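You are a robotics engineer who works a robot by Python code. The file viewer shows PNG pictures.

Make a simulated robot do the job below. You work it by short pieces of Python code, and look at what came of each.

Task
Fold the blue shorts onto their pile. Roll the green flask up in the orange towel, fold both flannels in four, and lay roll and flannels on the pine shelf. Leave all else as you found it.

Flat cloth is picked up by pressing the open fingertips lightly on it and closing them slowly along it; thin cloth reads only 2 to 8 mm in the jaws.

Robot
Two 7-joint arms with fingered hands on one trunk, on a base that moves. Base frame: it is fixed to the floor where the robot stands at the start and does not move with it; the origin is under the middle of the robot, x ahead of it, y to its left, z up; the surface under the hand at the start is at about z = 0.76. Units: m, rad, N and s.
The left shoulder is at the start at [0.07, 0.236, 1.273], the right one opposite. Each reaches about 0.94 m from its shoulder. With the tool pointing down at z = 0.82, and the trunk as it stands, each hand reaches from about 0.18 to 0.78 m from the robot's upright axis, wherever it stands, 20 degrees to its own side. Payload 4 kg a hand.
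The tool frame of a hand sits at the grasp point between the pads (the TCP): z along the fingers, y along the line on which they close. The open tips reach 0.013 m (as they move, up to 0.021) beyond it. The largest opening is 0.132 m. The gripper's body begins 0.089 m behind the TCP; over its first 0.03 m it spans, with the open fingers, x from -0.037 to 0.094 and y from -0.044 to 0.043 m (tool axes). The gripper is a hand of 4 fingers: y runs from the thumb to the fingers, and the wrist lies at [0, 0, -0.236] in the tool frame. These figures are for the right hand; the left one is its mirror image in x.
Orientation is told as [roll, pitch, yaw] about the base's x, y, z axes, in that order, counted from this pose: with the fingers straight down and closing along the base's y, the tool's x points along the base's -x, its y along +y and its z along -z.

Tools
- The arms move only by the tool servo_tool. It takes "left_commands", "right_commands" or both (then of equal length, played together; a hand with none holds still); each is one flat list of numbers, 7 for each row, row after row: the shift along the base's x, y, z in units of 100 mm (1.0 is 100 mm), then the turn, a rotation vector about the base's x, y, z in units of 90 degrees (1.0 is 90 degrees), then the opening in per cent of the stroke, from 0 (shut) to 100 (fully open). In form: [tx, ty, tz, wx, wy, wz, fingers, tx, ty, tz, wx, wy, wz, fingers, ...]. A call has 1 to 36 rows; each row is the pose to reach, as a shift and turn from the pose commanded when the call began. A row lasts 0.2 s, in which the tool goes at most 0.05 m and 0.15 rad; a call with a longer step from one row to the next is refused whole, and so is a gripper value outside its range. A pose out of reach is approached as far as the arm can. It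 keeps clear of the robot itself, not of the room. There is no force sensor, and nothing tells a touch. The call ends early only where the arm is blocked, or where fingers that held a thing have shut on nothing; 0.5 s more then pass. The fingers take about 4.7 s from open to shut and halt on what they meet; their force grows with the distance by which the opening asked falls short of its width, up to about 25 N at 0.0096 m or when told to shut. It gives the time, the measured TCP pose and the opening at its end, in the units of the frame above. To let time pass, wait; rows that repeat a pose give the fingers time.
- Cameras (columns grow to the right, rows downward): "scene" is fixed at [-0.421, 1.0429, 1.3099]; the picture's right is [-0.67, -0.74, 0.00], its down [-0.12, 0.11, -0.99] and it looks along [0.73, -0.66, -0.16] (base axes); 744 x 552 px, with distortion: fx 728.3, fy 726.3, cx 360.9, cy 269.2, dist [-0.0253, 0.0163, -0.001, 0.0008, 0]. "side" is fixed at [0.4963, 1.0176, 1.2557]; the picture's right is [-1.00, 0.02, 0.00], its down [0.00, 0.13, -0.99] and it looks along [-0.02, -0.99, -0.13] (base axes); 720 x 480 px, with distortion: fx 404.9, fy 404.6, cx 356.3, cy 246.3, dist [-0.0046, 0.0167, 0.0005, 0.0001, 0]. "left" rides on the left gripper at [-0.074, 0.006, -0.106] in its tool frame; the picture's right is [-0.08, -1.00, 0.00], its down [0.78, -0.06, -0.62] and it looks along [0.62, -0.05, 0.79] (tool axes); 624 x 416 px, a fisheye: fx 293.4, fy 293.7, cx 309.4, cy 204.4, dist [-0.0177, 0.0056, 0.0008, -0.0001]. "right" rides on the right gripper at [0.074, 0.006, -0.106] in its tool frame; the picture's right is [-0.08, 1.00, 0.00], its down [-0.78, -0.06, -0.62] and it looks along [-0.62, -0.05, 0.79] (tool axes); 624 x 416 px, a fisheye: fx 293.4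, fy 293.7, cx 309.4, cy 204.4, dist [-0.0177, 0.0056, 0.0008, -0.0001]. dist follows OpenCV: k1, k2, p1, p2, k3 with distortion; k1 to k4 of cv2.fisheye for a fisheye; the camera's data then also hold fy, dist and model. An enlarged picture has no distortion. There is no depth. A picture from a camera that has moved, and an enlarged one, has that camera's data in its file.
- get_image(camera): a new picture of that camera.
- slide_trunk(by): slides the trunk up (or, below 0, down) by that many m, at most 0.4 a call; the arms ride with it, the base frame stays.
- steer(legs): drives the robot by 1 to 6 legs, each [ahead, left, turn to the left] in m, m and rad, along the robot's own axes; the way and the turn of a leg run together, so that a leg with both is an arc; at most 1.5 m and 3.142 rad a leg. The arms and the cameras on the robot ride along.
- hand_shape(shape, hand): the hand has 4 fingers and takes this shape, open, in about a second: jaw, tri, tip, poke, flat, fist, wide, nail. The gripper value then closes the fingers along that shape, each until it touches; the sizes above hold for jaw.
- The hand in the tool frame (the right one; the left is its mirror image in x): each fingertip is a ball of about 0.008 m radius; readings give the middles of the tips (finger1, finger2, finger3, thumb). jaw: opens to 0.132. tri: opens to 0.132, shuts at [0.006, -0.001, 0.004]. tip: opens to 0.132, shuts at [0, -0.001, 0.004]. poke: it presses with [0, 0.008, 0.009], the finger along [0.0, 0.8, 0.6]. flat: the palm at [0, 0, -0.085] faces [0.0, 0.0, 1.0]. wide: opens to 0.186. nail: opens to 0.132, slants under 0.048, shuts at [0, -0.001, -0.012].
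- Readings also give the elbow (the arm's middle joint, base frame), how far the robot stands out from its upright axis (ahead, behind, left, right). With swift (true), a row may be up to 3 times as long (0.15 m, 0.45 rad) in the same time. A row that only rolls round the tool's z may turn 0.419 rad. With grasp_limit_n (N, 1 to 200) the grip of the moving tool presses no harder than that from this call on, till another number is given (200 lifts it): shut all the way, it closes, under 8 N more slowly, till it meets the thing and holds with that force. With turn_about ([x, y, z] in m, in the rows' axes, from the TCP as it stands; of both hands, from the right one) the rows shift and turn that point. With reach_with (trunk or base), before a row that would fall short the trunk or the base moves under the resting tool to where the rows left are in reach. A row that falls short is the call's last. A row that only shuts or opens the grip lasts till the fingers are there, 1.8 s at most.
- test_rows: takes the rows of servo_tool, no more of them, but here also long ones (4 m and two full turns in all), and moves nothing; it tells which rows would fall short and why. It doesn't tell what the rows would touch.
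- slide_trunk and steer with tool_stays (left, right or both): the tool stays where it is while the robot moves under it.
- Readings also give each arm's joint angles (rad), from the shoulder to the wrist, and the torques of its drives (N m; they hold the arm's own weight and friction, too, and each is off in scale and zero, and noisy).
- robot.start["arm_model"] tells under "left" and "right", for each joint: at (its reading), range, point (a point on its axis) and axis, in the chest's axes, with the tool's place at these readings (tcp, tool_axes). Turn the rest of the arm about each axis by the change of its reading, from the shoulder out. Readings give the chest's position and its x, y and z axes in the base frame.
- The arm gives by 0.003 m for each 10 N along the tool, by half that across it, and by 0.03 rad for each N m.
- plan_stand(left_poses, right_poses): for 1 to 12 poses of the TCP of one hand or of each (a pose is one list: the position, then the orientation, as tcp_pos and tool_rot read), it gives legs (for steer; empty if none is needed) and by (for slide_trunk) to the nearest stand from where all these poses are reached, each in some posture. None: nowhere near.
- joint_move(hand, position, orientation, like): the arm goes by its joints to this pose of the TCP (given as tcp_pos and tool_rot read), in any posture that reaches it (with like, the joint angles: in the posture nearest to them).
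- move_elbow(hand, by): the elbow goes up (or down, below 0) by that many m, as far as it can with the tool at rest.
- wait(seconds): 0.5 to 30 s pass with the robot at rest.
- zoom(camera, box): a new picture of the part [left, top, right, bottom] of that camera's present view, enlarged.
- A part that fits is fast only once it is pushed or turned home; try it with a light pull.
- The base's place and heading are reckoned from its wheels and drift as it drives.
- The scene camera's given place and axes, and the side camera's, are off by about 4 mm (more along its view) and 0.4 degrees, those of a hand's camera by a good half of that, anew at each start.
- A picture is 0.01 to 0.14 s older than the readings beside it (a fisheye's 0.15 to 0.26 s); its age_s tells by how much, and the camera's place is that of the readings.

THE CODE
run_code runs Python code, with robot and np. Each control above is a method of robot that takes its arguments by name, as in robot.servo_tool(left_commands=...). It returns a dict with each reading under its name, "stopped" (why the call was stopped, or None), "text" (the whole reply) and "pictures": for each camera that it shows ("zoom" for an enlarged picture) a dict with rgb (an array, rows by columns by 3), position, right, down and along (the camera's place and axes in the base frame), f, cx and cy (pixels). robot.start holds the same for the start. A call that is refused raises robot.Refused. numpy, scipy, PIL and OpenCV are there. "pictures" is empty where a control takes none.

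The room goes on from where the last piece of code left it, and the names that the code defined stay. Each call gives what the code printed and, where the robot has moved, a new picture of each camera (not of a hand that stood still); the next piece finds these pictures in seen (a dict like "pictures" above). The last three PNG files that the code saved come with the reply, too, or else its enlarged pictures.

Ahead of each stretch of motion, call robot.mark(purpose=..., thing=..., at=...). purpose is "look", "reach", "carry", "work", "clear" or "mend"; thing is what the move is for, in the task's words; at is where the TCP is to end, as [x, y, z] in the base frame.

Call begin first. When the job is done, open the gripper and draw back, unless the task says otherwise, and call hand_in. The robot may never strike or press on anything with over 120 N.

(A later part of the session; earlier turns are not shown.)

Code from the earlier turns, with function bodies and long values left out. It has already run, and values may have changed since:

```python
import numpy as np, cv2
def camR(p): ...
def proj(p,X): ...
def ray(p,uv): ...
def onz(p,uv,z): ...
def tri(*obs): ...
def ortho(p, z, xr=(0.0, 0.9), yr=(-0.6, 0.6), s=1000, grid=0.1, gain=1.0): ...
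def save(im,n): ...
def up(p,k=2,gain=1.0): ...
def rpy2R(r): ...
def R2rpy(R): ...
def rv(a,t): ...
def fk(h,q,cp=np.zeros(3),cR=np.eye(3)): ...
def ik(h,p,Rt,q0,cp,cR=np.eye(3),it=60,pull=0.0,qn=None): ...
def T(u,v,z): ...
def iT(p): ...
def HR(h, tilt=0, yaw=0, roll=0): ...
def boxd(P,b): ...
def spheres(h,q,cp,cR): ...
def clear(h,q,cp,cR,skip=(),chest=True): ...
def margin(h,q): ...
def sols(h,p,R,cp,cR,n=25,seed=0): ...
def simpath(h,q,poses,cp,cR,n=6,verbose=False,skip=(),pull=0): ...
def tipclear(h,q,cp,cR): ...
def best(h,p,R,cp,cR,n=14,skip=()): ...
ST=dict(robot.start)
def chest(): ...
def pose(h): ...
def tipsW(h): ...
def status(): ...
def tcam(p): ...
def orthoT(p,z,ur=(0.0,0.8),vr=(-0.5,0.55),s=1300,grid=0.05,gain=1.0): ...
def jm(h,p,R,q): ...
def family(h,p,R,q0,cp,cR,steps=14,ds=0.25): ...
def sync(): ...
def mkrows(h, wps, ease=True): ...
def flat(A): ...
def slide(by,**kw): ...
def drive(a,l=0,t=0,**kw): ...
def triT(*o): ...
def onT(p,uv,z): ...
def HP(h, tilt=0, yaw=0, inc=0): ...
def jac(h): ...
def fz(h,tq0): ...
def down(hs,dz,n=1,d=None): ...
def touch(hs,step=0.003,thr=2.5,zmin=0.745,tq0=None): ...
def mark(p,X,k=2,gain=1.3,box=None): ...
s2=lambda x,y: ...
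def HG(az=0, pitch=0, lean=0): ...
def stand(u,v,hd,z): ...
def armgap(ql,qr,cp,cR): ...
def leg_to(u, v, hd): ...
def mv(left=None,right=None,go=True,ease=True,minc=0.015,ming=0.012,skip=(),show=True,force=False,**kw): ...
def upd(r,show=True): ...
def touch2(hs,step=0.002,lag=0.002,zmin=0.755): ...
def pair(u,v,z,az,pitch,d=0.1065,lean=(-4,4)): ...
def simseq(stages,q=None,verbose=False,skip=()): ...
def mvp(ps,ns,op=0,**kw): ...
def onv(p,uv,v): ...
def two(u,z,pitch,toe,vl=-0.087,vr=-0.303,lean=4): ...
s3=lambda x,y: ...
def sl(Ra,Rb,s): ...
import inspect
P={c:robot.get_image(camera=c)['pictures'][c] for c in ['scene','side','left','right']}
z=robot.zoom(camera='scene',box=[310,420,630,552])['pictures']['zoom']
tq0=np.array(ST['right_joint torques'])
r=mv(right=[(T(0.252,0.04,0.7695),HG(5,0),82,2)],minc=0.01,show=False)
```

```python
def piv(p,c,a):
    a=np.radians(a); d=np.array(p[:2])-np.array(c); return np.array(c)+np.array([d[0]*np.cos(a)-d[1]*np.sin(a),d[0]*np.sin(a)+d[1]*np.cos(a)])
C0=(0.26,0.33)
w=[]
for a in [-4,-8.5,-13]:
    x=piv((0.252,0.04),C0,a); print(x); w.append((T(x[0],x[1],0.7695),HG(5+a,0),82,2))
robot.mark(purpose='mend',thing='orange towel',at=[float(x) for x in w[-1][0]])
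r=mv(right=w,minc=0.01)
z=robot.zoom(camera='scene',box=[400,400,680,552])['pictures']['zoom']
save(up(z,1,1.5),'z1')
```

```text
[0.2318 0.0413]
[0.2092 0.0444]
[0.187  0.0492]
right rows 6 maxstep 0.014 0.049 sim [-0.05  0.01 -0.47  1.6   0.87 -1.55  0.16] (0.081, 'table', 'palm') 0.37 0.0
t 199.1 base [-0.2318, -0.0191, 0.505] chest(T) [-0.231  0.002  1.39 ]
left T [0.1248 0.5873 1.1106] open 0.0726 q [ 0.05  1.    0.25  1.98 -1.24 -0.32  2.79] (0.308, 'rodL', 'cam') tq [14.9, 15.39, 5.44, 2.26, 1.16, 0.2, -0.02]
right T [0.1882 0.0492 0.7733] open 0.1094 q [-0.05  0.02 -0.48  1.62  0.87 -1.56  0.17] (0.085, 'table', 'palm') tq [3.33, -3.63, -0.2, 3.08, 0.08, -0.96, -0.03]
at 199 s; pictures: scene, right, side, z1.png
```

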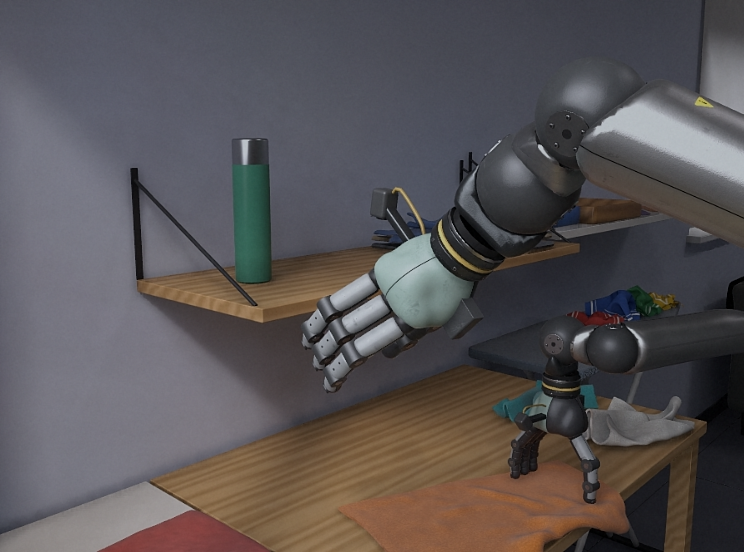

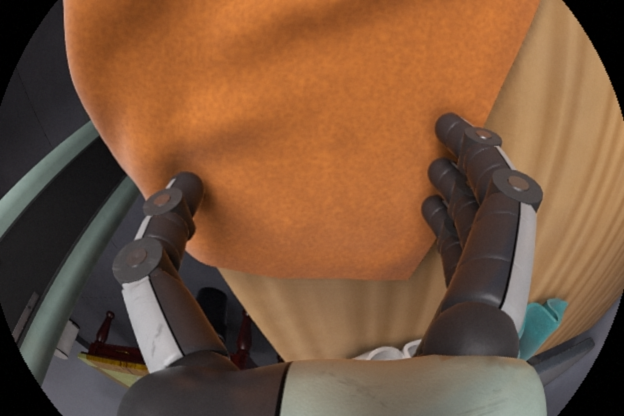

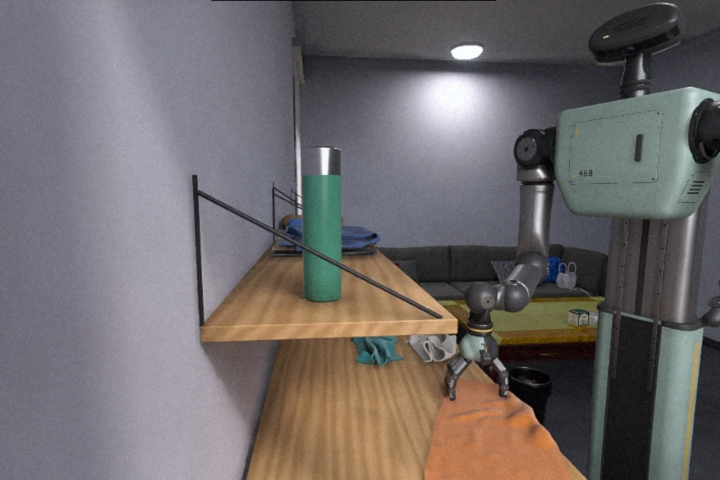

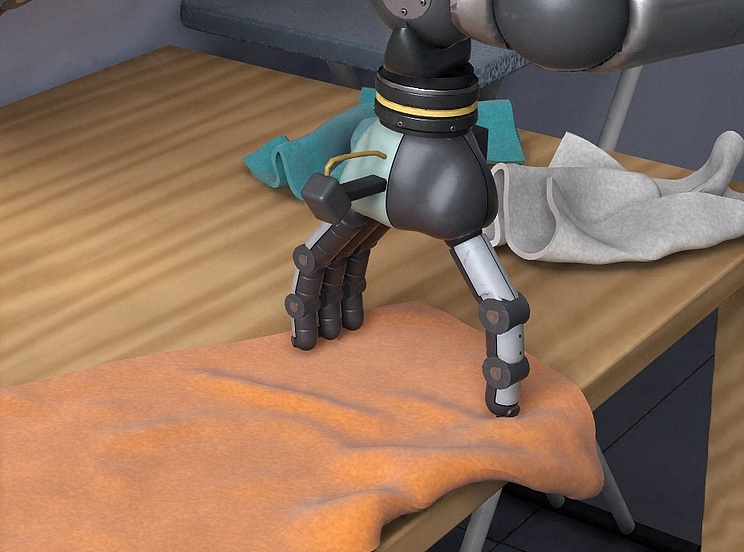

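```python
z=robot.zoom(camera='scene',box=[530,462,654,552])['pictures']['zoom']
save(up(z,2,1.6),'z1')
z=robot.zoom(camera='side',box=[440,350,620,470])['pictures']['zoom']
save(up(z,2,1.4),'z2')
```

```text
at 200 s; pictures: z1.png, z2.png
```

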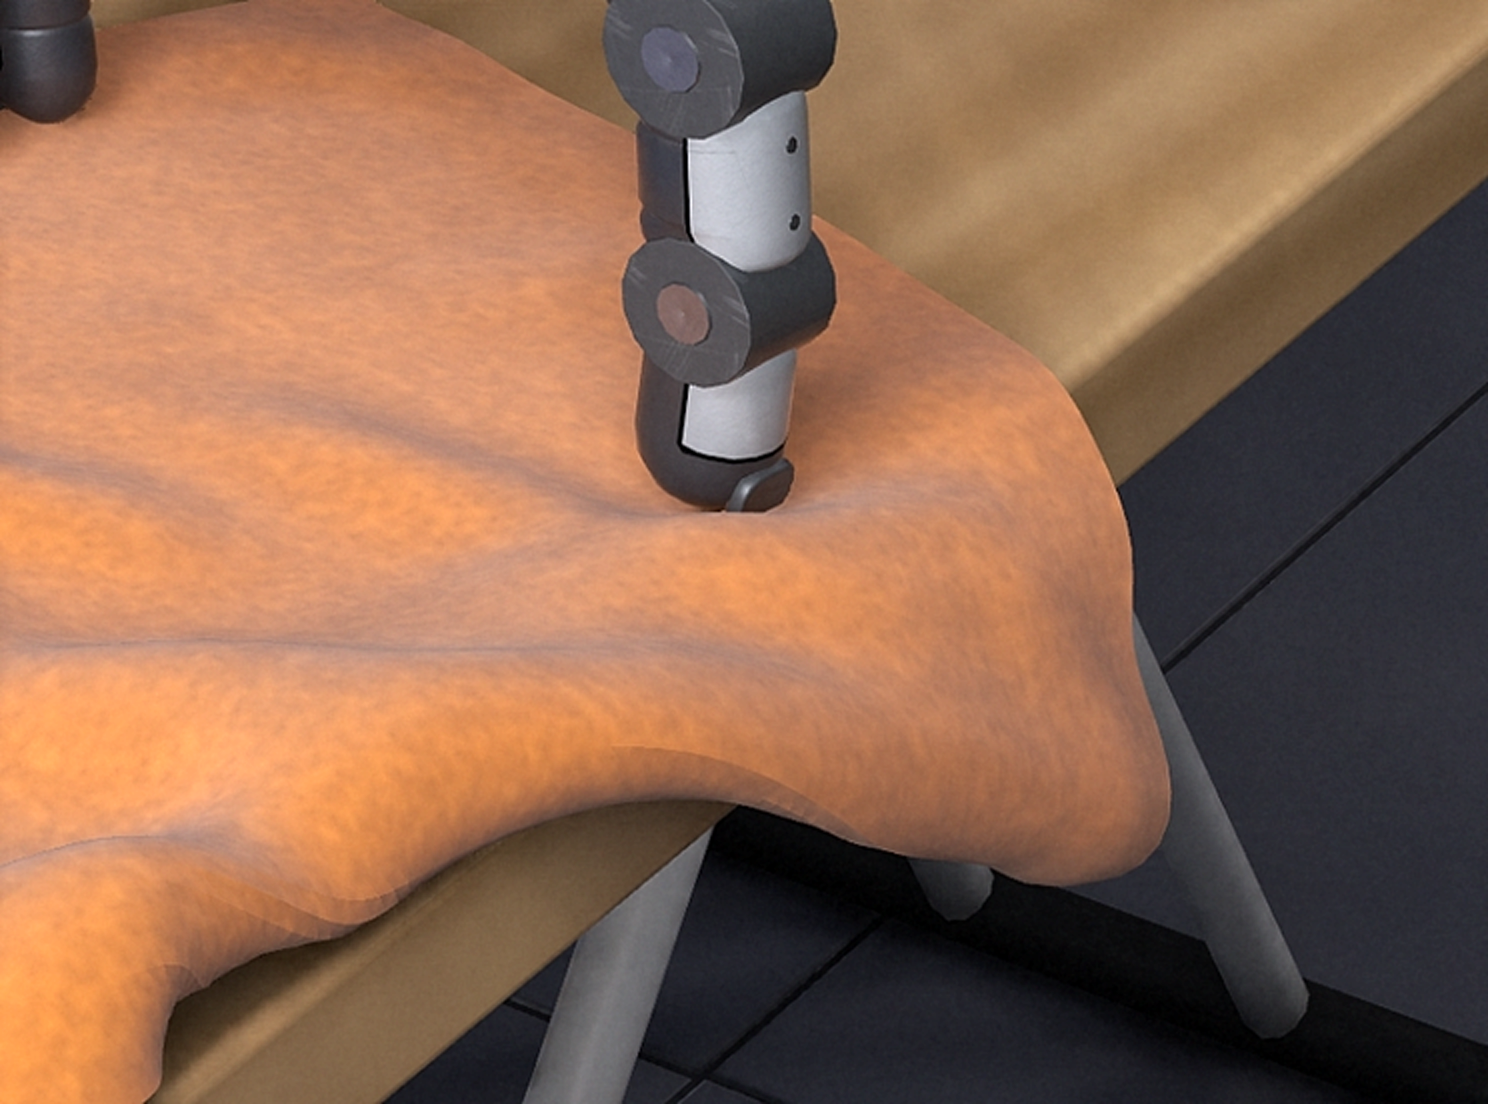

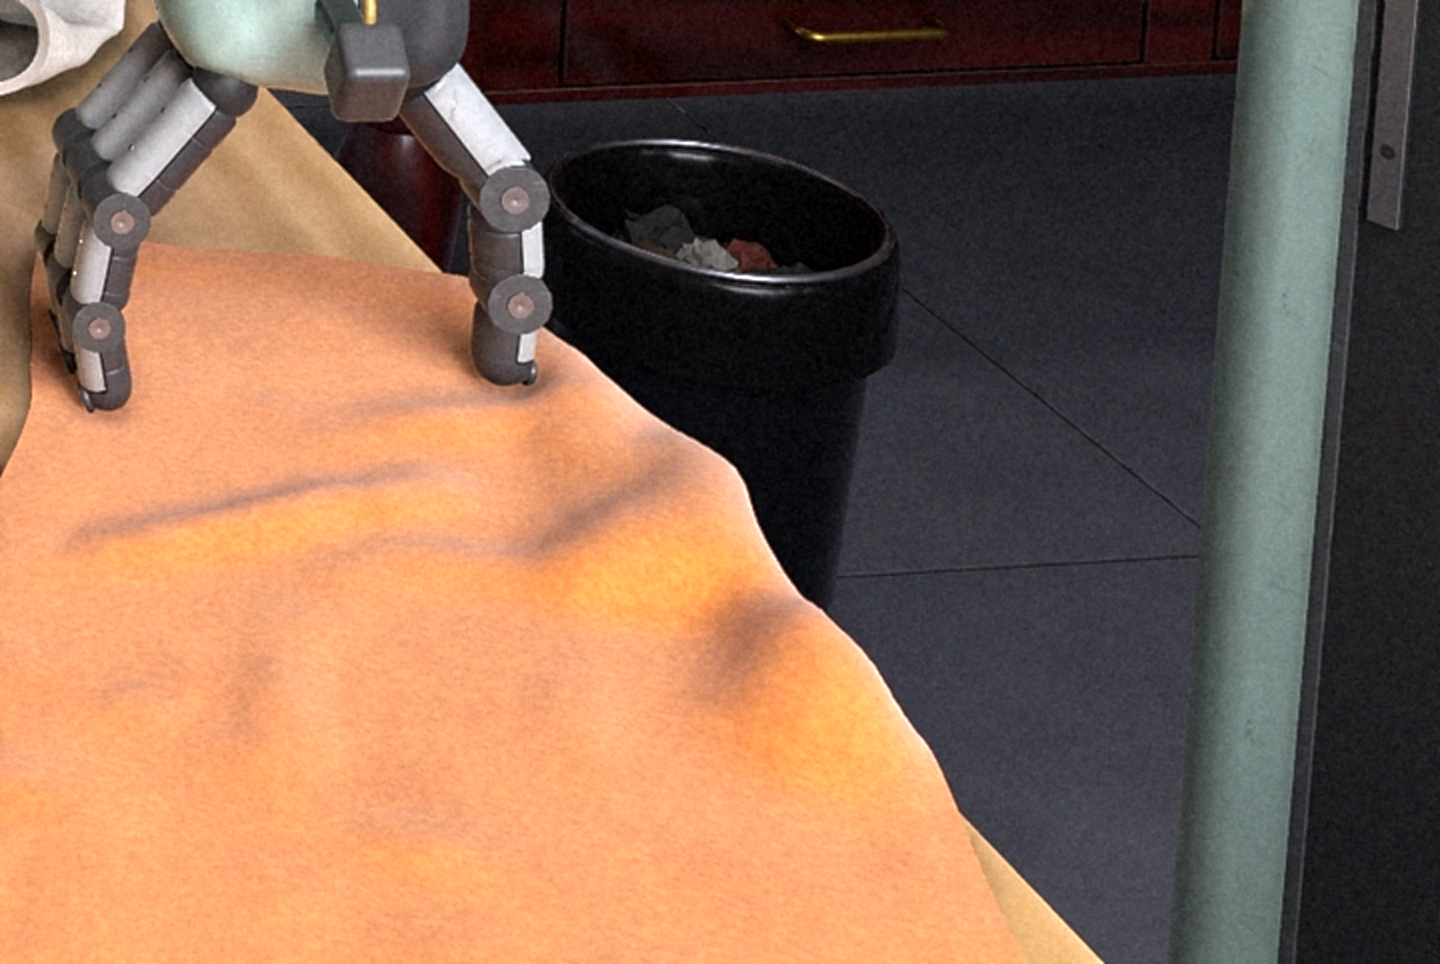

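```python
w=[]
for a,pt,dz in [(-16,-0.5,0.0005),(-19.5,-1.5,0.0015)]:
    x=piv((0.252,0.04),C0,a); print(x); w.append((T(x[0],x[1],0.7695+dz),HG(5+a,pt),82,2))
robot.mark(purpose='mend',thing='orange towel',at=[float(x) for x in w[-1][0]])
r=mv(right=w,minc=0.01)
z=robot.zoom(camera='scene',box=[510,447,654,552])['pictures']['zoom']
save(up(z,2,1.6),'z1')
```

```text
[0.1724 0.0534]
[0.1557 0.0593]
right rows 4 maxstep 0.011 0.039 sim [-0.07  0.02 -0.56  1.63  0.96 -1.58  0.27] (0.082, 'table', 'palm') 0.41 0.0
t 201.0 base [-0.2318, -0.0191, 0.505] chest(T) [-0.231  0.002  1.39 ]
left T [0.1247 0.5874 1.1107] open 0.0726 q [ 0.05  1.    0.25  1.98 -1.24 -0.32  2.79] (0.308, 'rodL', 'cam') tq [15.44, 15.55, 5.24, 2.23, 1.19, 0.16, -0.02]
right T [0.1576 0.0593 0.7737] open 0.1083 q [-0.07  0.03 -0.57  1.65  0.96 -1.57  0.28] (0.086, 'table', 'palm') tq [2.77, -4.24, -0.19, 3.96, 0.02, -1.27, -0.05]
at 201 s; pictures: scene, right, side, z1.png
```

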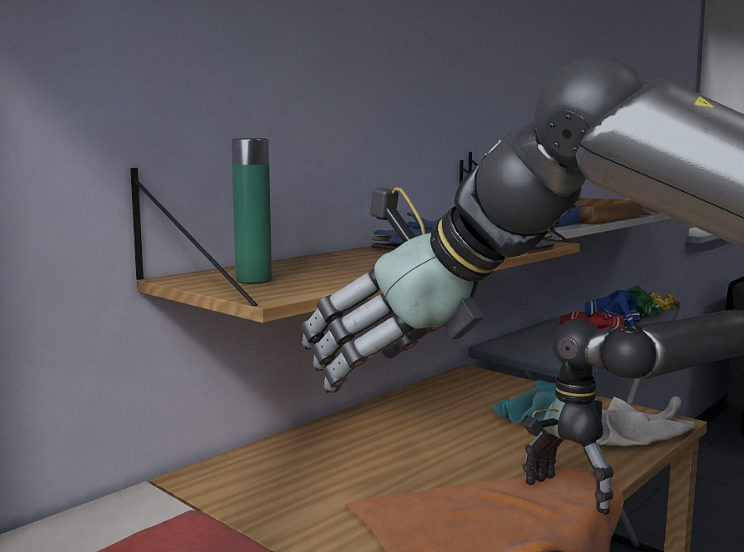

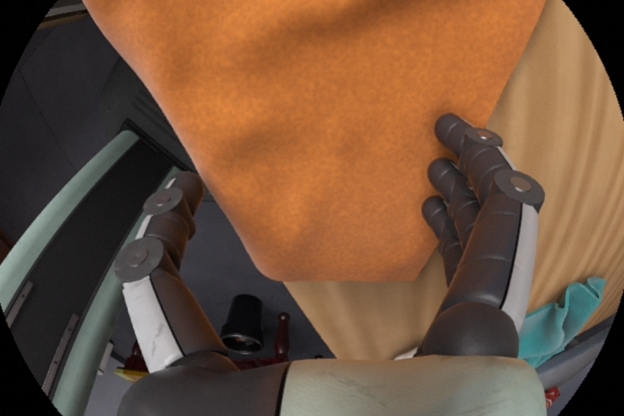

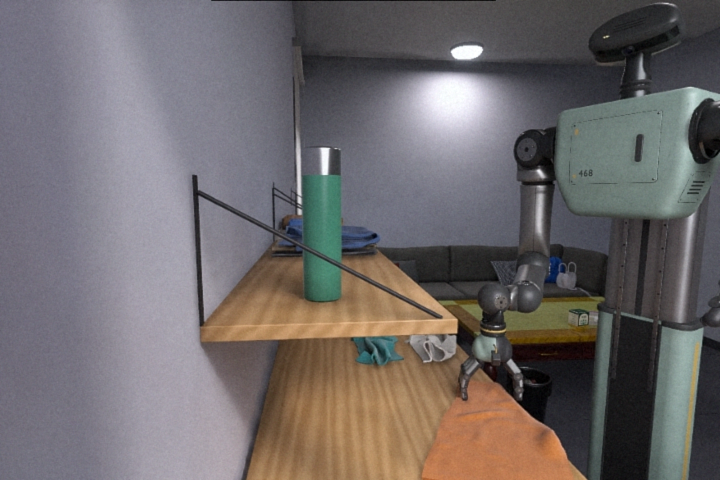

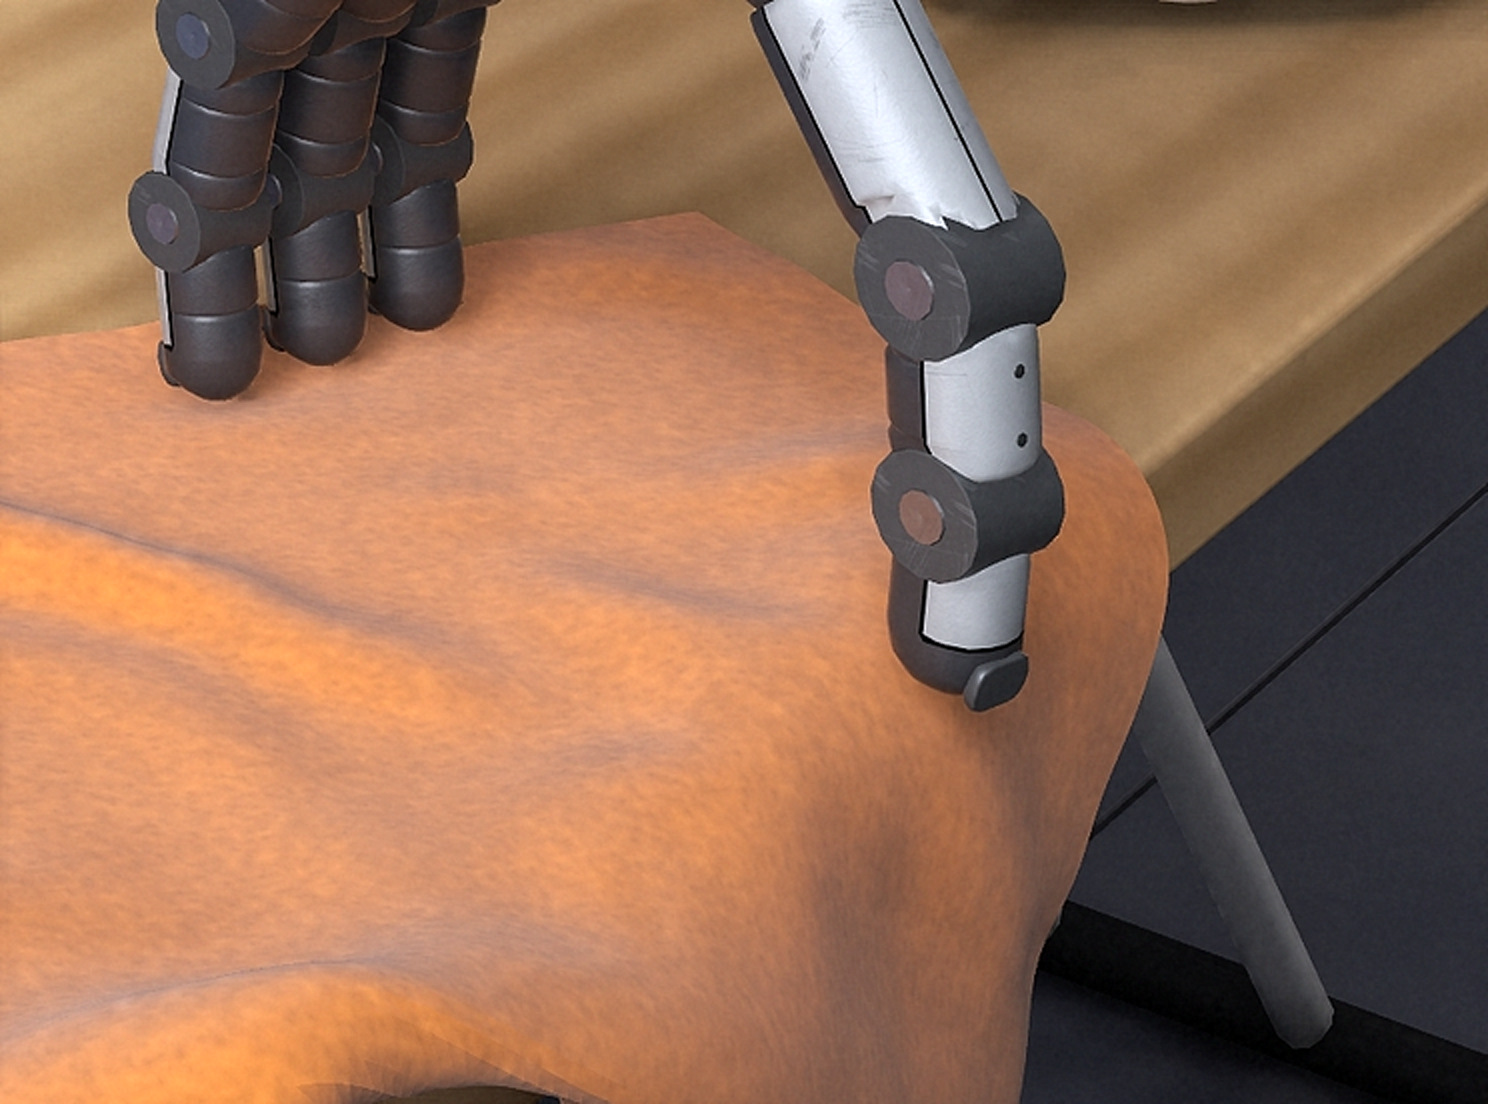

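```python
w=[]
for a,pt,dz,dv in [(-13,-2,0.002,-0.002),(-6,-2,0.002,-0.004),(2,-1.5,0.0015,-0.007),(10,-1,0.001,-0.012)]:
    x=piv((0.252,0.04),C0,a); print(x); w.append((T(x[0],x[1]+dv,0.7695+dz),HG(5+a,pt),82,3))
robot.mark(purpose='mend',thing='orange towel',at=[float(x) for x in w[-1][0]])
r=mv(right=w,minc=0.01,ease=False)
z=robot.zoom(camera='scene',box=[310,400,640,552])['pictures']['zoom']
save(up(z,2,1.6),'z1')
```

```text
[0.187  0.0492]
[0.2217 0.0424]
[0.2621 0.0399]
[0.3025 0.043 ]
right rows 12 maxstep 0.014 0.047 sim [ 0.17 -0.05 -0.17  1.36  0.53 -1.54 -0.2 ] (0.068, 'shelf', 'wrist') 0.35 0.0
t 204.3 base [-0.2318, -0.0191, 0.505] chest(T) [-0.231  0.002  1.39 ]
left T [0.1244 0.5872 1.1108] open 0.0726 q [ 0.05  1.    0.25  1.98 -1.24 -0.32  2.79] (0.308, 'rodL', 'cam') tq [14.45, 15.26, 5.39, 2.3, 1.17, 0.24, -0.02]
right T [0.3015 0.0315 0.773 ] open 0.1077 q [ 0.15 -0.04 -0.18  1.39  0.53 -1.54 -0.19] (0.07, 'shelf', 'wrist') tq [9.1, -2.02, 0.35, 4.13, -0.08, 0.16, -0.07]
at 204 s; pictures: scene, right, side, z1.png
```

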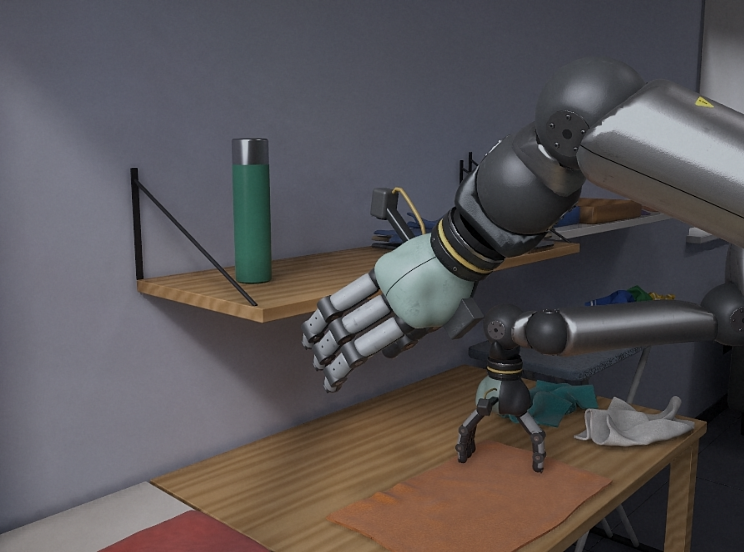

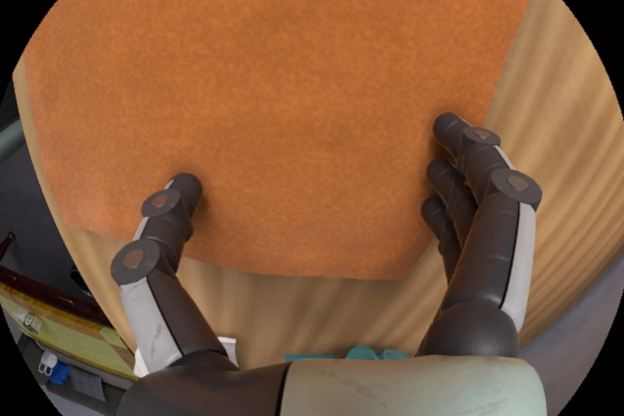

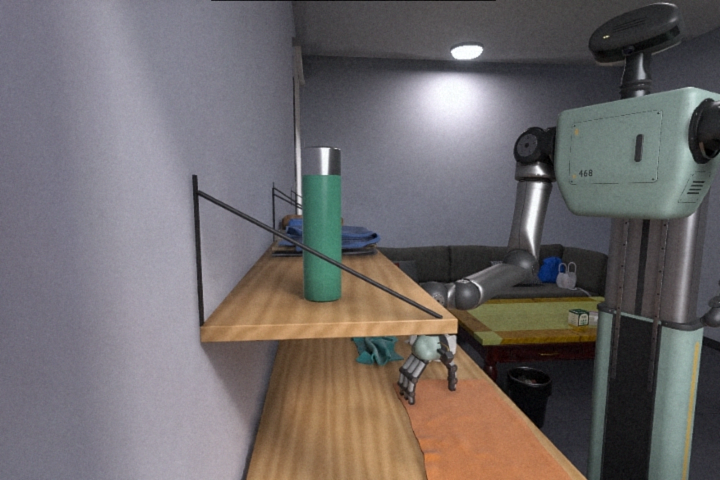

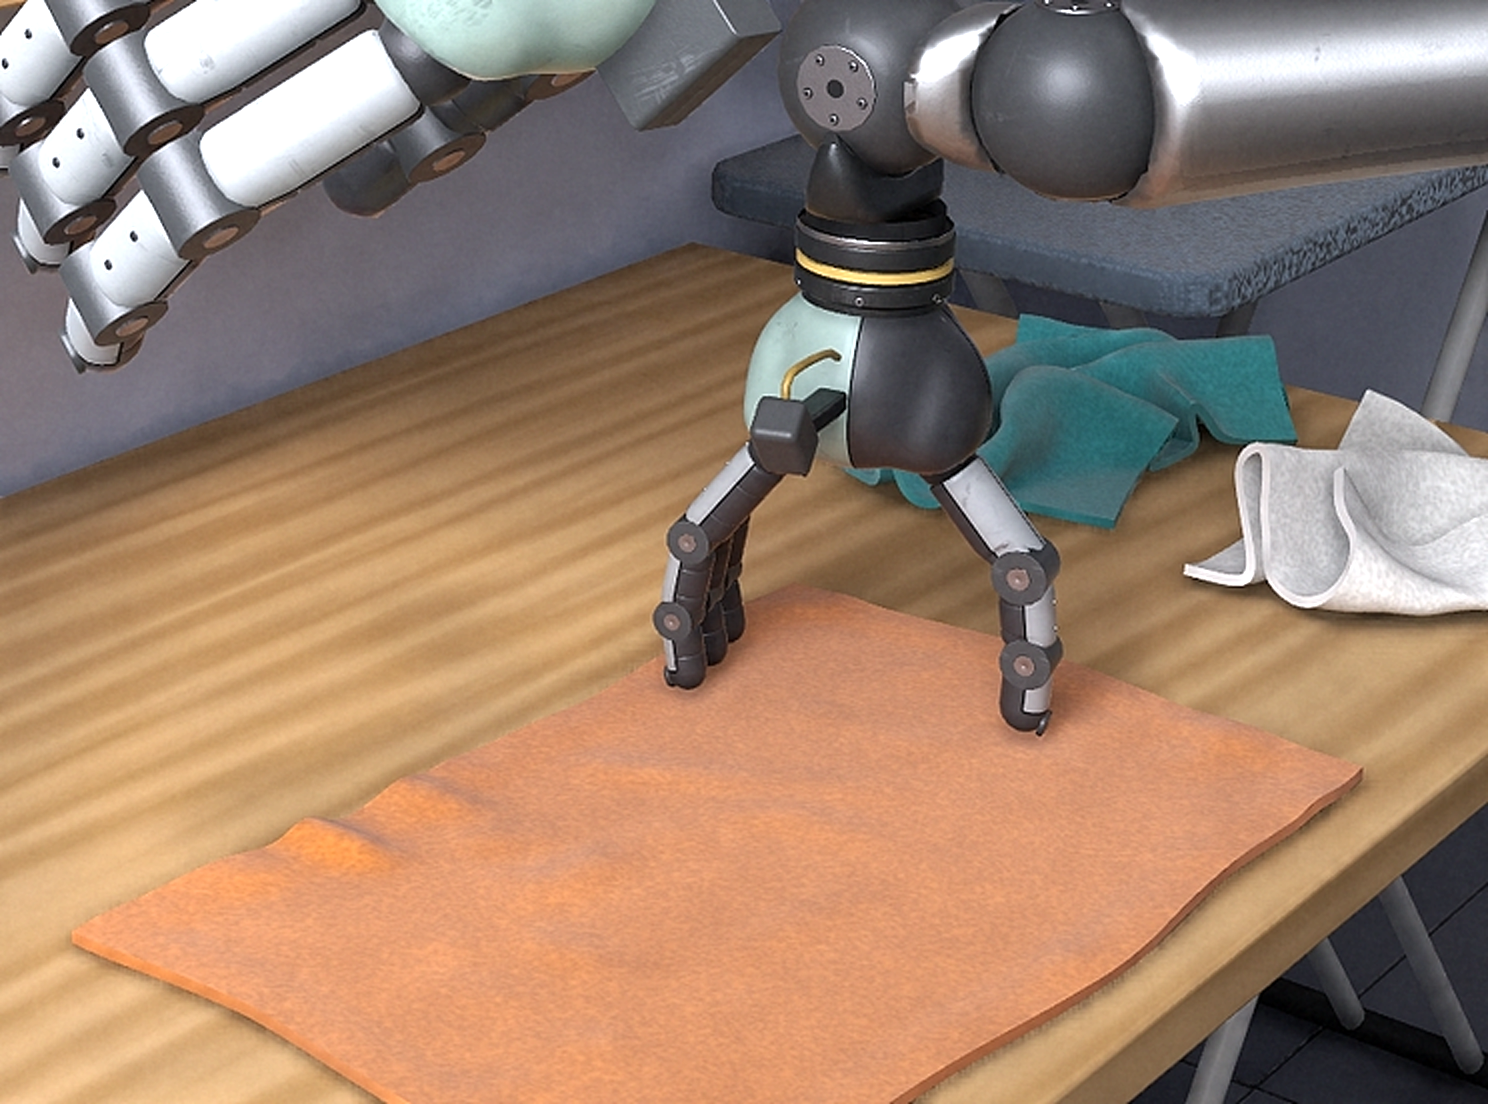

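```python
P={c:robot.get_image(camera=c)['pictures'][c] for c in ['scene','side','left','right']}
save(orthoT(P['right'],0.758,(0.05,0.5),(-0.2,0.5),1500,0.05,1.1),'o1')
save(orthoT(P['left'],0.756,(0.05,0.5),(-0.2,0.5),1500,0.05,1.1),'o2')
save(orthoT(P['scene'],0.768,(0.05,0.5),(-0.2,0.5),1500,0.05,1.6),'o3')
```

```text
at 204 s; pictures: o1.png, o2.png, o3.png
```

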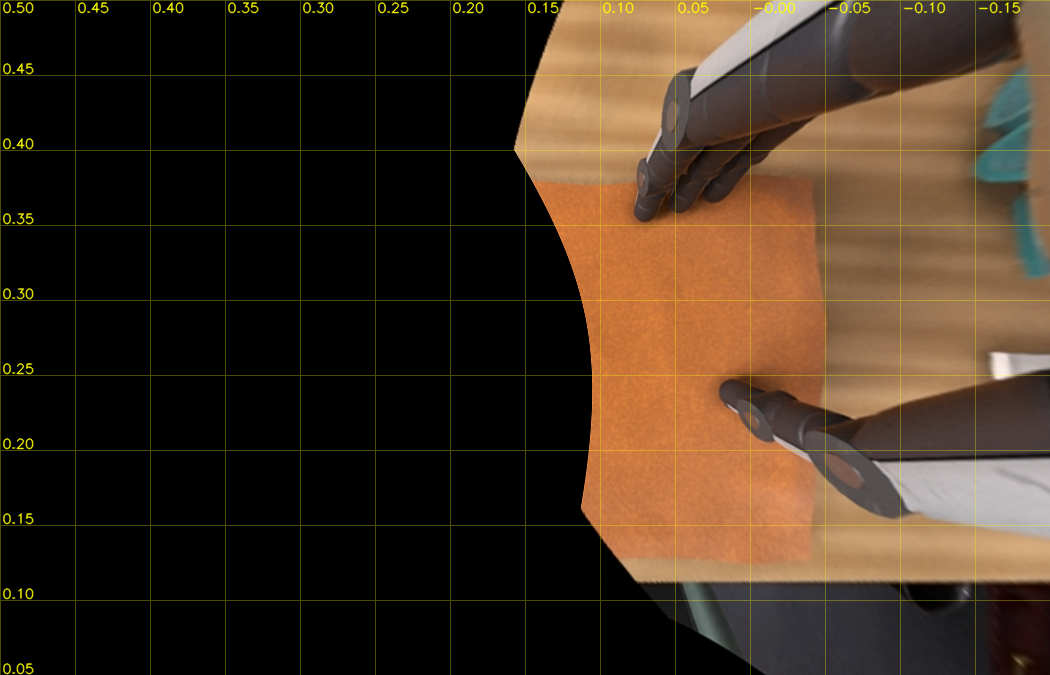

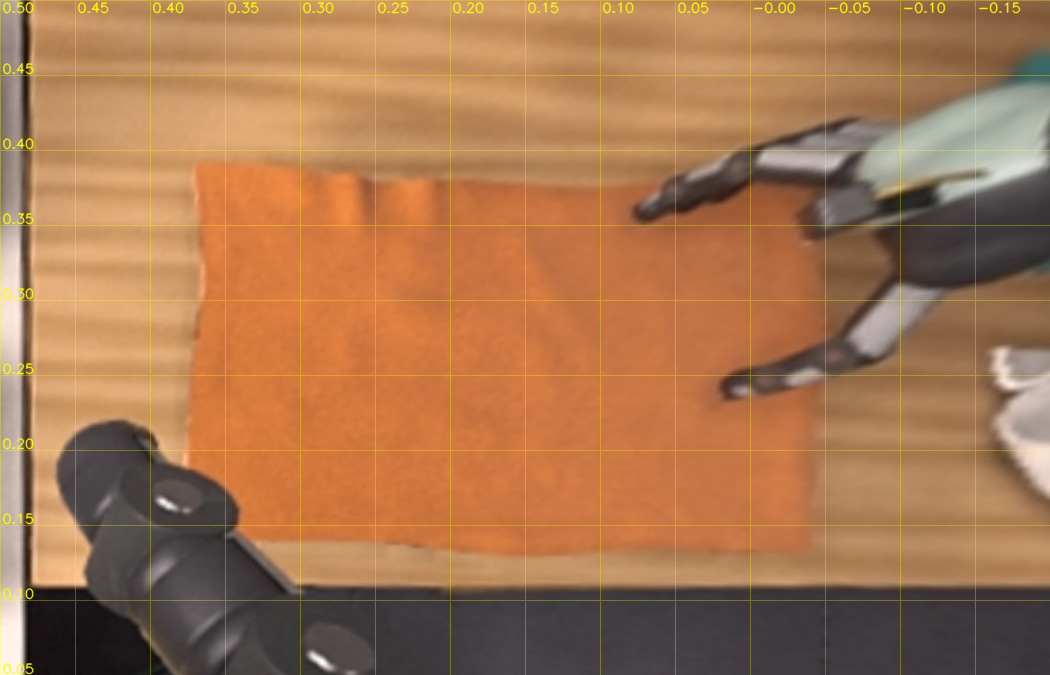

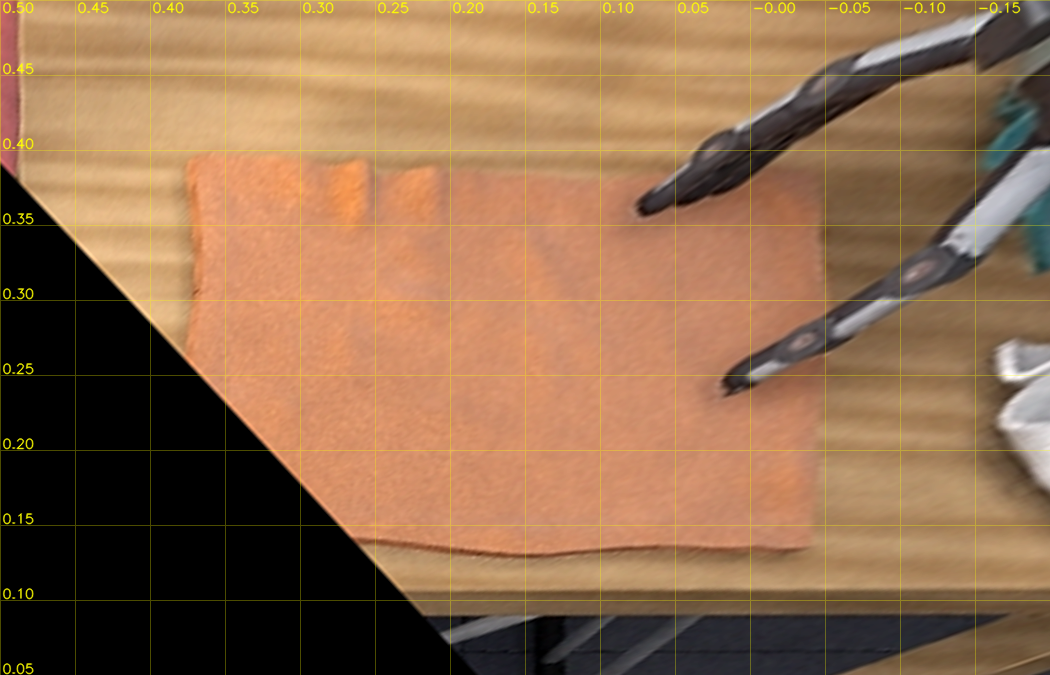

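```python
print(np.round(iT(HP('left',0,0).T),2)); print(np.round(iT(HG(90).T),2)); print(np.round(iT(HP('left',90,0).T),2))
vf=0.142
def two2(v,z,pitch,lean,az=80,ul=0.166,ur=0.346): return {'left':(T(ul,v,z),HG(az,pitch,lean)),'right':(T(ur,v,z),HG(az,pitch,lean))}
seq=[{'right':(T(0.305,0.025,0.81),HG(20,0))},
 {'left':(T(0.30,0.42,1.19),HP('left',80,0)),'right':(T(0.335,-0.04,0.82),HG(80,0))},
 {'left':(T(0.46,0.36,1.212),HP('left',90,0))},
 {'left':(T(0.574,0.3585,1.212),HP('left',90,0))},
 {'left':(T(0.574,0.3585,1.235),HP('left',90,0))},
 {'left':(T(0.33,0.32,1.22),HP('left',80,0))},
 {'left':(T(0.25,0.26,1.08),HP('left',50,0))},
 {'left':(T(0.25,0.18,0.90),HP('left',15,0))},
 {'left':(T(0.256,vf,0.781),HP('left',0,0))},
 {'left':(T(0.24,vf-0.02,0.86),HP('left',0,0))},
 two2(-0.017,0.772,2,0),two2(0.06,0.85,0,-8),two2(0.11,0.865,-15,-8),two2(0.17,0.82,-40,-5)]
q=simseq([(None,seq)],skip=('flask',))
```

```text
[[-1.  0.  0.]
 [-0.  1.  0.]
 [ 0.  0. -1.]]
[[-1.  0.  0.]
 [ 0.  1.  0.]
 [ 0.  0. -1.]]
[[-0.  0. -1.]
 [-0.  1.  0.]
 [ 1. -0. -0.]]
stand None {'left': array([0.124, 0.586, 1.113]), 'right': array([0.301, 0.03 , 0.774])}
    r [ 0.15  0.01 -0.22  1.5   0.51 -1.65 -0.23] (0.054, 'shelf', 'wrist') m0.35 e0.0 gap 0.452
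    l [ 0.15  0.43 -0.07  2.08 -0.53 -0.57  2.28] (0.174, 'chest', 'fore') m0.21 e0.0 r [ 0.12  0.01  0.08  1.56 -0.02 -1.68 -1.04] (0.023, 'shelf', 'wrist') m0.33 e0.0 gap 0.405
    l [ 0.46  0.12 -0.33  1.62 -0.18 -0.4   1.9 ] (0.078, 'shelf', 'palm') m0.5 e0.0 gap 0.343
    l [ 0.77 -0.02 -0.37  1.07 -0.14 -0.21  1.84] (0.063, 'rodL', 'palm') m0.38 e0.0 gap 0.342
    l [ 0.79 -0.02 -0.36  1.11 -0.15 -0.26  1.85] (0.065, 'rodL', 'palm') m0.38 e0.0 gap 0.35
    l [ 0.22  0.22 -0.28  2.14 -0.33 -0.82  2.05] (0.075, 'rodL', 'palm') m0.37 e0.0 gap 0.333
    l [ 0.08  0.05 -0.23  2.2  -0.84 -1.31  2.32] (0.082, 'chest', 'fore') m0.3 e0.0 gap 0.268
    l [ 0.24 -0.13 -0.41  1.59 -0.78 -1.6   2.35] (0.083, 'chest', 'fore') m0.27 e0.0 gap 0.153
    l [ 0.47 -0.2  -0.57  0.93 -0.61 -1.4   2.35] (0.083, 'chest', 'upper') m0.2 e0.0 gap 0.099
    l [ 0.34 -0.28 -0.43  1.24 -0.73 -1.71  2.38] (0.078, 'chest', 'upper') m0.13 e0.0 gap 0.084
    l [ 0.32 -0.28 -0.95  1.04 -0.59 -1.44  2.54] (0.076, 'chest', 'upper') m0.12 e0.0 r [ 0.17 -0.02  0.08  1.36 -0.02 -1.51 -1.04] (0.023, 'shelf', 'wrist') m0.36 e0.0 gap -0.022
    l [ 0.13 -0.14 -0.68  1.56 -0.8  -1.62  2.46] (0.083, 'chest', 'upper') m0.16 e0.0 r [ 0.22  0.05 -0.27  1.52  0.1  -1.64 -0.82] (0.031, 'shelf', 'wrist') m0.37 e0.0 gap 0.0
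    l [-0.03 -0.4  -0.1   1.64 -0.91 -1.71  2.  ] (0.089, 'chest', 'upper') m0.0 e0.0 r [ 0.5   0.03 -0.56  1.22  0.13 -1.8  -0.65] (0.032, 'shelf', 'palm') m0.21 e0.0 gap -0.004
    l [ 0.25 -0.4   0.08  1.23  0.93 -1.87  0.14] (0.074, 'chest', 'upper') m0.0 e0.0 r [ 0.95 -0.4  -0.71  0.03  0.01 -1.63 -0.46] (0.021, 'shelf', 'wrist') m0.0 e0.068 gap -0.01
at 204 s; pictures: none, as the robot has not moved
```

```python
cp,cR=chest(); q0={h:np.array(ST[h+'_joint angles']) for h in ['left','right']}
t,R,_,_=fk('right',q0['right'],cp,cR)
for s in spheres('right',q0['right'],cp,cR): print(s[2],(R.T@(s[0]-t)).round(3),s[1])
import io,contextlib
def evalseq(st,seq,q,skip=('flask',)):
    cp,cR=stand(*st); q=dict(q); cmin=(9,); mm=9; em=0; g=9; first=True
    for p in seq:
        for h in p:
            if first:
                q[h],e=ik(h,p[h][0],p[h][1],q[h],cp,cR,it=150); em=max(em,e); cmin=min(cmin,clear(h,q[h],cp,cR,skip)); mm=min(mm,margin(h,q[h]))
            else:
                o=simpath(h,q[h],[p[h]],cp,cR,n=3,skip=skip); q[h]=o[0][-1]; cmin=min(cmin,o[1]); mm=min(mm,o[2]); em=max(em,o[3])
        first=False
        g=min(g,armgap(q['left'],q['right'],cp,cR))
    return cmin,round(mm,2),round(float(em),3),g,{h:q[h].round(2) for h in q}
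qs={'left':np.array([0.32,-0.2,-0.95,1.04,-0.59,-1.44,2.54]),'right':np.array([0.17,-0.02,0.08,1.36,-0.02,-1.51,-1.04])}
def two3(v,z,pitch,lean,az=90,ul=0.156,ur=0.356,dl=4): return {'left':(T(ul,v,z),HG(az,pitch,lean-dl)),'right':(T(ur,v,z),HG(az,pitch,lean+dl))}
for st in [(-0.23,0,24,1.39),(-0.23,0,24,1.33),(-0.2,0,27,1.39),(-0.2,0.04,20,1.39),(-0.2,0.04,27,1.39),(-0.2,0.04,20,1.33),(-0.2,0.04,12,1.35)]:
    seq=[two3(-0.017,0.772,2,0),two3(0.06,0.85,0,-10),two3(0.11,0.865,-5,-10),two3(0.17,0.82,-20,-8)]
    print(st,evalseq(st,seq,qs))
```

```text
upper [-0.105 -0.405 -0.512] 0.055
upper [-0.099 -0.392 -0.465] 0.055
upper [-0.094 -0.379 -0.418] 0.055
upper [-0.089 -0.366 -0.371] 0.055
upper [-0.084 -0.353 -0.324] 0.055
upper [-0.078 -0.34  -0.277] 0.055
fore [-0.078 -0.34  -0.277] 0.055
fore [-0.065 -0.303 -0.271] 0.05285714285714286
fore [-0.052 -0.265 -0.266] 0.05071428571428571
fore [-0.038 -0.227 -0.26 ] 0.04857142857142857
fore [-0.025 -0.19  -0.255] 0.04642857142857143
fore [-0.012 -0.152 -0.249] 0.04428571428571429
fore [ 0.002 -0.115 -0.244] 0.04214285714285715
fore [ 0.015 -0.077 -0.238] 0.04
wrist [ 0.015 -0.077 -0.238] 0.045
wrist [ 0.007 -0.038 -0.237] 0.044
wrist [ 0.     0.    -0.236] 0.043
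palm [ 0.     0.    -0.236] 0.04
palm [ 0.     0.    -0.205] 0.04075
palm [-0.     0.    -0.173] 0.041499999999999995
palm [-0.     0.    -0.142] 0.042249999999999996
palm [-0.   -0.   -0.11] 0.043
cam [ 0.078  0.006 -0.11 ] 0.022
(-0.23, 0, 24, 1.39) ((0.01, 'shelf', 'wrist'), 0.06, 0.0, -0.006, {'left': array([-0.05, -0.34,  0.12,  1.62, -1.02, -1.48,  2.06]), 'right': array([ 0.75, -0.2 , -0.58,  0.57,  0.06, -1.55, -0.7 ])})
(-0.23, 0, 24, 1.33) ((0.01, 'shelf', 'wrist'), 0.0, 0.0, -0.016, {'left': array([-0.15, -0.4 , -0.09,  1.86, -0.09, -1.67,  1.29]), 'right': array([ 0.7 , -0.13, -0.57,  0.87, -0.02, -1.77, -0.65])})
(-0.2, 0, 27, 1.39) ((0.01, 'shelf', 'wrist'), 0.04, 0.0, -0.008, {'left': array([-0.12, -0.36,  0.1 ,  1.67, -1.03, -1.5 ,  2.02]), 'right': array([ 0.6 , -0.1 , -0.6 ,  0.87,  0.05, -1.68, -0.64])})
(-0.2, 0.04, 20, 1.39) ((0.01, 'shelf', 'wrist'), 0.09, 0.0, -0.019, {'left': array([-0.21, -0.31,  0.05,  1.77, -0.97, -1.44,  2.1 ]), 'right': array([ 0.6 , -0.13, -0.66,  0.87,  0.03, -1.67, -0.67])})
(-0.2, 0.04, 27, 1.39) ((0.01, 'shelf', 'wrist'), 0.12, 0.0, -0.027, {'left': array([-0.15, -0.28, -0.09,  1.68, -0.97, -1.43,  2.15]), 'right': array([ 0.5 , -0.01, -0.57,  1.05,  0.01, -1.74, -0.64])})
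(-0.2, 0.04, 20, 1.33) ((0.01, 'shelf', 'wrist'), 0.0, 0.0, -0.027, {'left': array([-0.31, -0.4 , -0.1 ,  1.99, -0.25, -1.63,  1.47]), 'right': array([ 0.58, -0.1 , -0.62,  1.08, -0.06, -1.85, -0.62])})
(-0.2, 0.04, 12, 1.35) ((0.01, 'shelf', 'wrist'), 0.0, 0.0, -0.02, {'left': array([-0.36, -0.4 , -0.05,  2.02,  0.14, -1.56,  1.15]), 'right': array([ 0.68, -0.26, -0.73,  0.78,  0.  , -1.7 , -0.68])})
at 204 s; pictures: none, as the robot has not moved
```

```python
def gapinfo(ql,qr,cp,cR):
    A=spheres('left',ql,cp,cR); B=spheres('right',qr,cp,cR)
    a=np.array([x[0] for x in A]); b=np.array([x[0] for x in B])
    D=np.linalg.norm(a[:,None]-b[None],axis=-1)-np.array([x[1] for x in A])[:,None]-np.array([x[1] for x in B])[None]
    i,j=np.unravel_index(D.argmin(),D.shape); return round(float(D.min()),3),A[i][2],B[j][2],iT(a[i]).round(2),iT(b[j]).round(2)
def show(st,seq,q,skip=('flask',)):
    cp,cR=stand(*st) if st else chest(); q=dict(q); first=True
    for p in seq:
        s=''
        for h in p:
            if first: q[h],e=ik(h,p[h][0],p[h][1],q[h],cp,cR,it=150); c=clear(h,q[h],cp,cR,skip)
            else: o=simpath(h,q[h],[p[h]],cp,cR,n=3,skip=skip); q[h]=o[0][-1]; c=o[1]; e=o[3]
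            s+=f' {h[0]} {q[h].round(2)} {c} e{float(e):.3f} elb{iT(fk(h,q[h],cp,cR)[2][3]).round(2)}'
        first=False
        print(s,'\n      ',gapinfo(q['left'],q['right'],cp,cR))
    return q
seq=[two3(-0.017,0.772,2,0),two3(0.06,0.85,0,-10),two3(0.11,0.865,-5,-10),two3(0.17,0.82,-20,-8)]
show((-0.23,0,24,1.39),seq,qs)
```

```text
l [ 0.28 -0.2  -1.03  1.17 -0.49 -1.43  2.68] (0.084, 'table', 'palm') e0.000 elb[-0.13  0.2   1.07] r [ 0.25 -0.02  0.14  1.25 -0.12 -1.56 -1.16] (0.022, 'shelf', 'wrist') e0.000 elb[ 0.04 -0.14  1.06] 
       (-0.006, 'wrist', 'fore', array([ 0.14, -0.03,  1.01]), array([ 0.15, -0.1 ,  1.04]))
 l [ 0.15  0.01 -0.88  1.68 -0.61 -1.54  2.65] (0.098, 'chest', 'upper') e0.000 elb[-0.19  0.25  1.05] r [ 0.25  0.02 -0.18  1.48 -0.02 -1.64 -0.96] (0.01, 'shelf', 'wrist') e0.000 elb[ 0.03 -0.14  1.06] 
       (0.022, 'cam', 'cam', array([0.21, 0.07, 0.98]), array([0.27, 0.07, 0.95]))
 l [-0.01 -0.04 -0.55  1.79 -0.74 -1.54  2.45] (0.11, 'chest', 'fore') e0.000 elb[-0.23  0.22  1.04] r [ 0.39  0.01 -0.36  1.35  0.02 -1.7  -0.85] (0.025, 'shelf', 'palm') e0.000 elb[ 0.07 -0.12  1.08] 
       (0.022, 'cam', 'cam', array([0.21, 0.13, 0.99]), array([0.27, 0.12, 0.97]))
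 l [-0.05 -0.34  0.12  1.62 -1.02 -1.48  2.06] (0.099, 'chest', 'upper') e0.000 elb[-0.2   0.14  1.06] r [ 0.75 -0.2  -0.58  0.57  0.06 -1.55 -0.7 ] (0.02, 'shelf', 'wrist') e0.000 elb[ 0.12 -0.01  1.16] 
       (0.02, 'cam', 'cam', array([0.21, 0.22, 0.93]), array([0.27, 0.21, 0.92]))
at 204 s; pictures: none, as the robot has not moved
```

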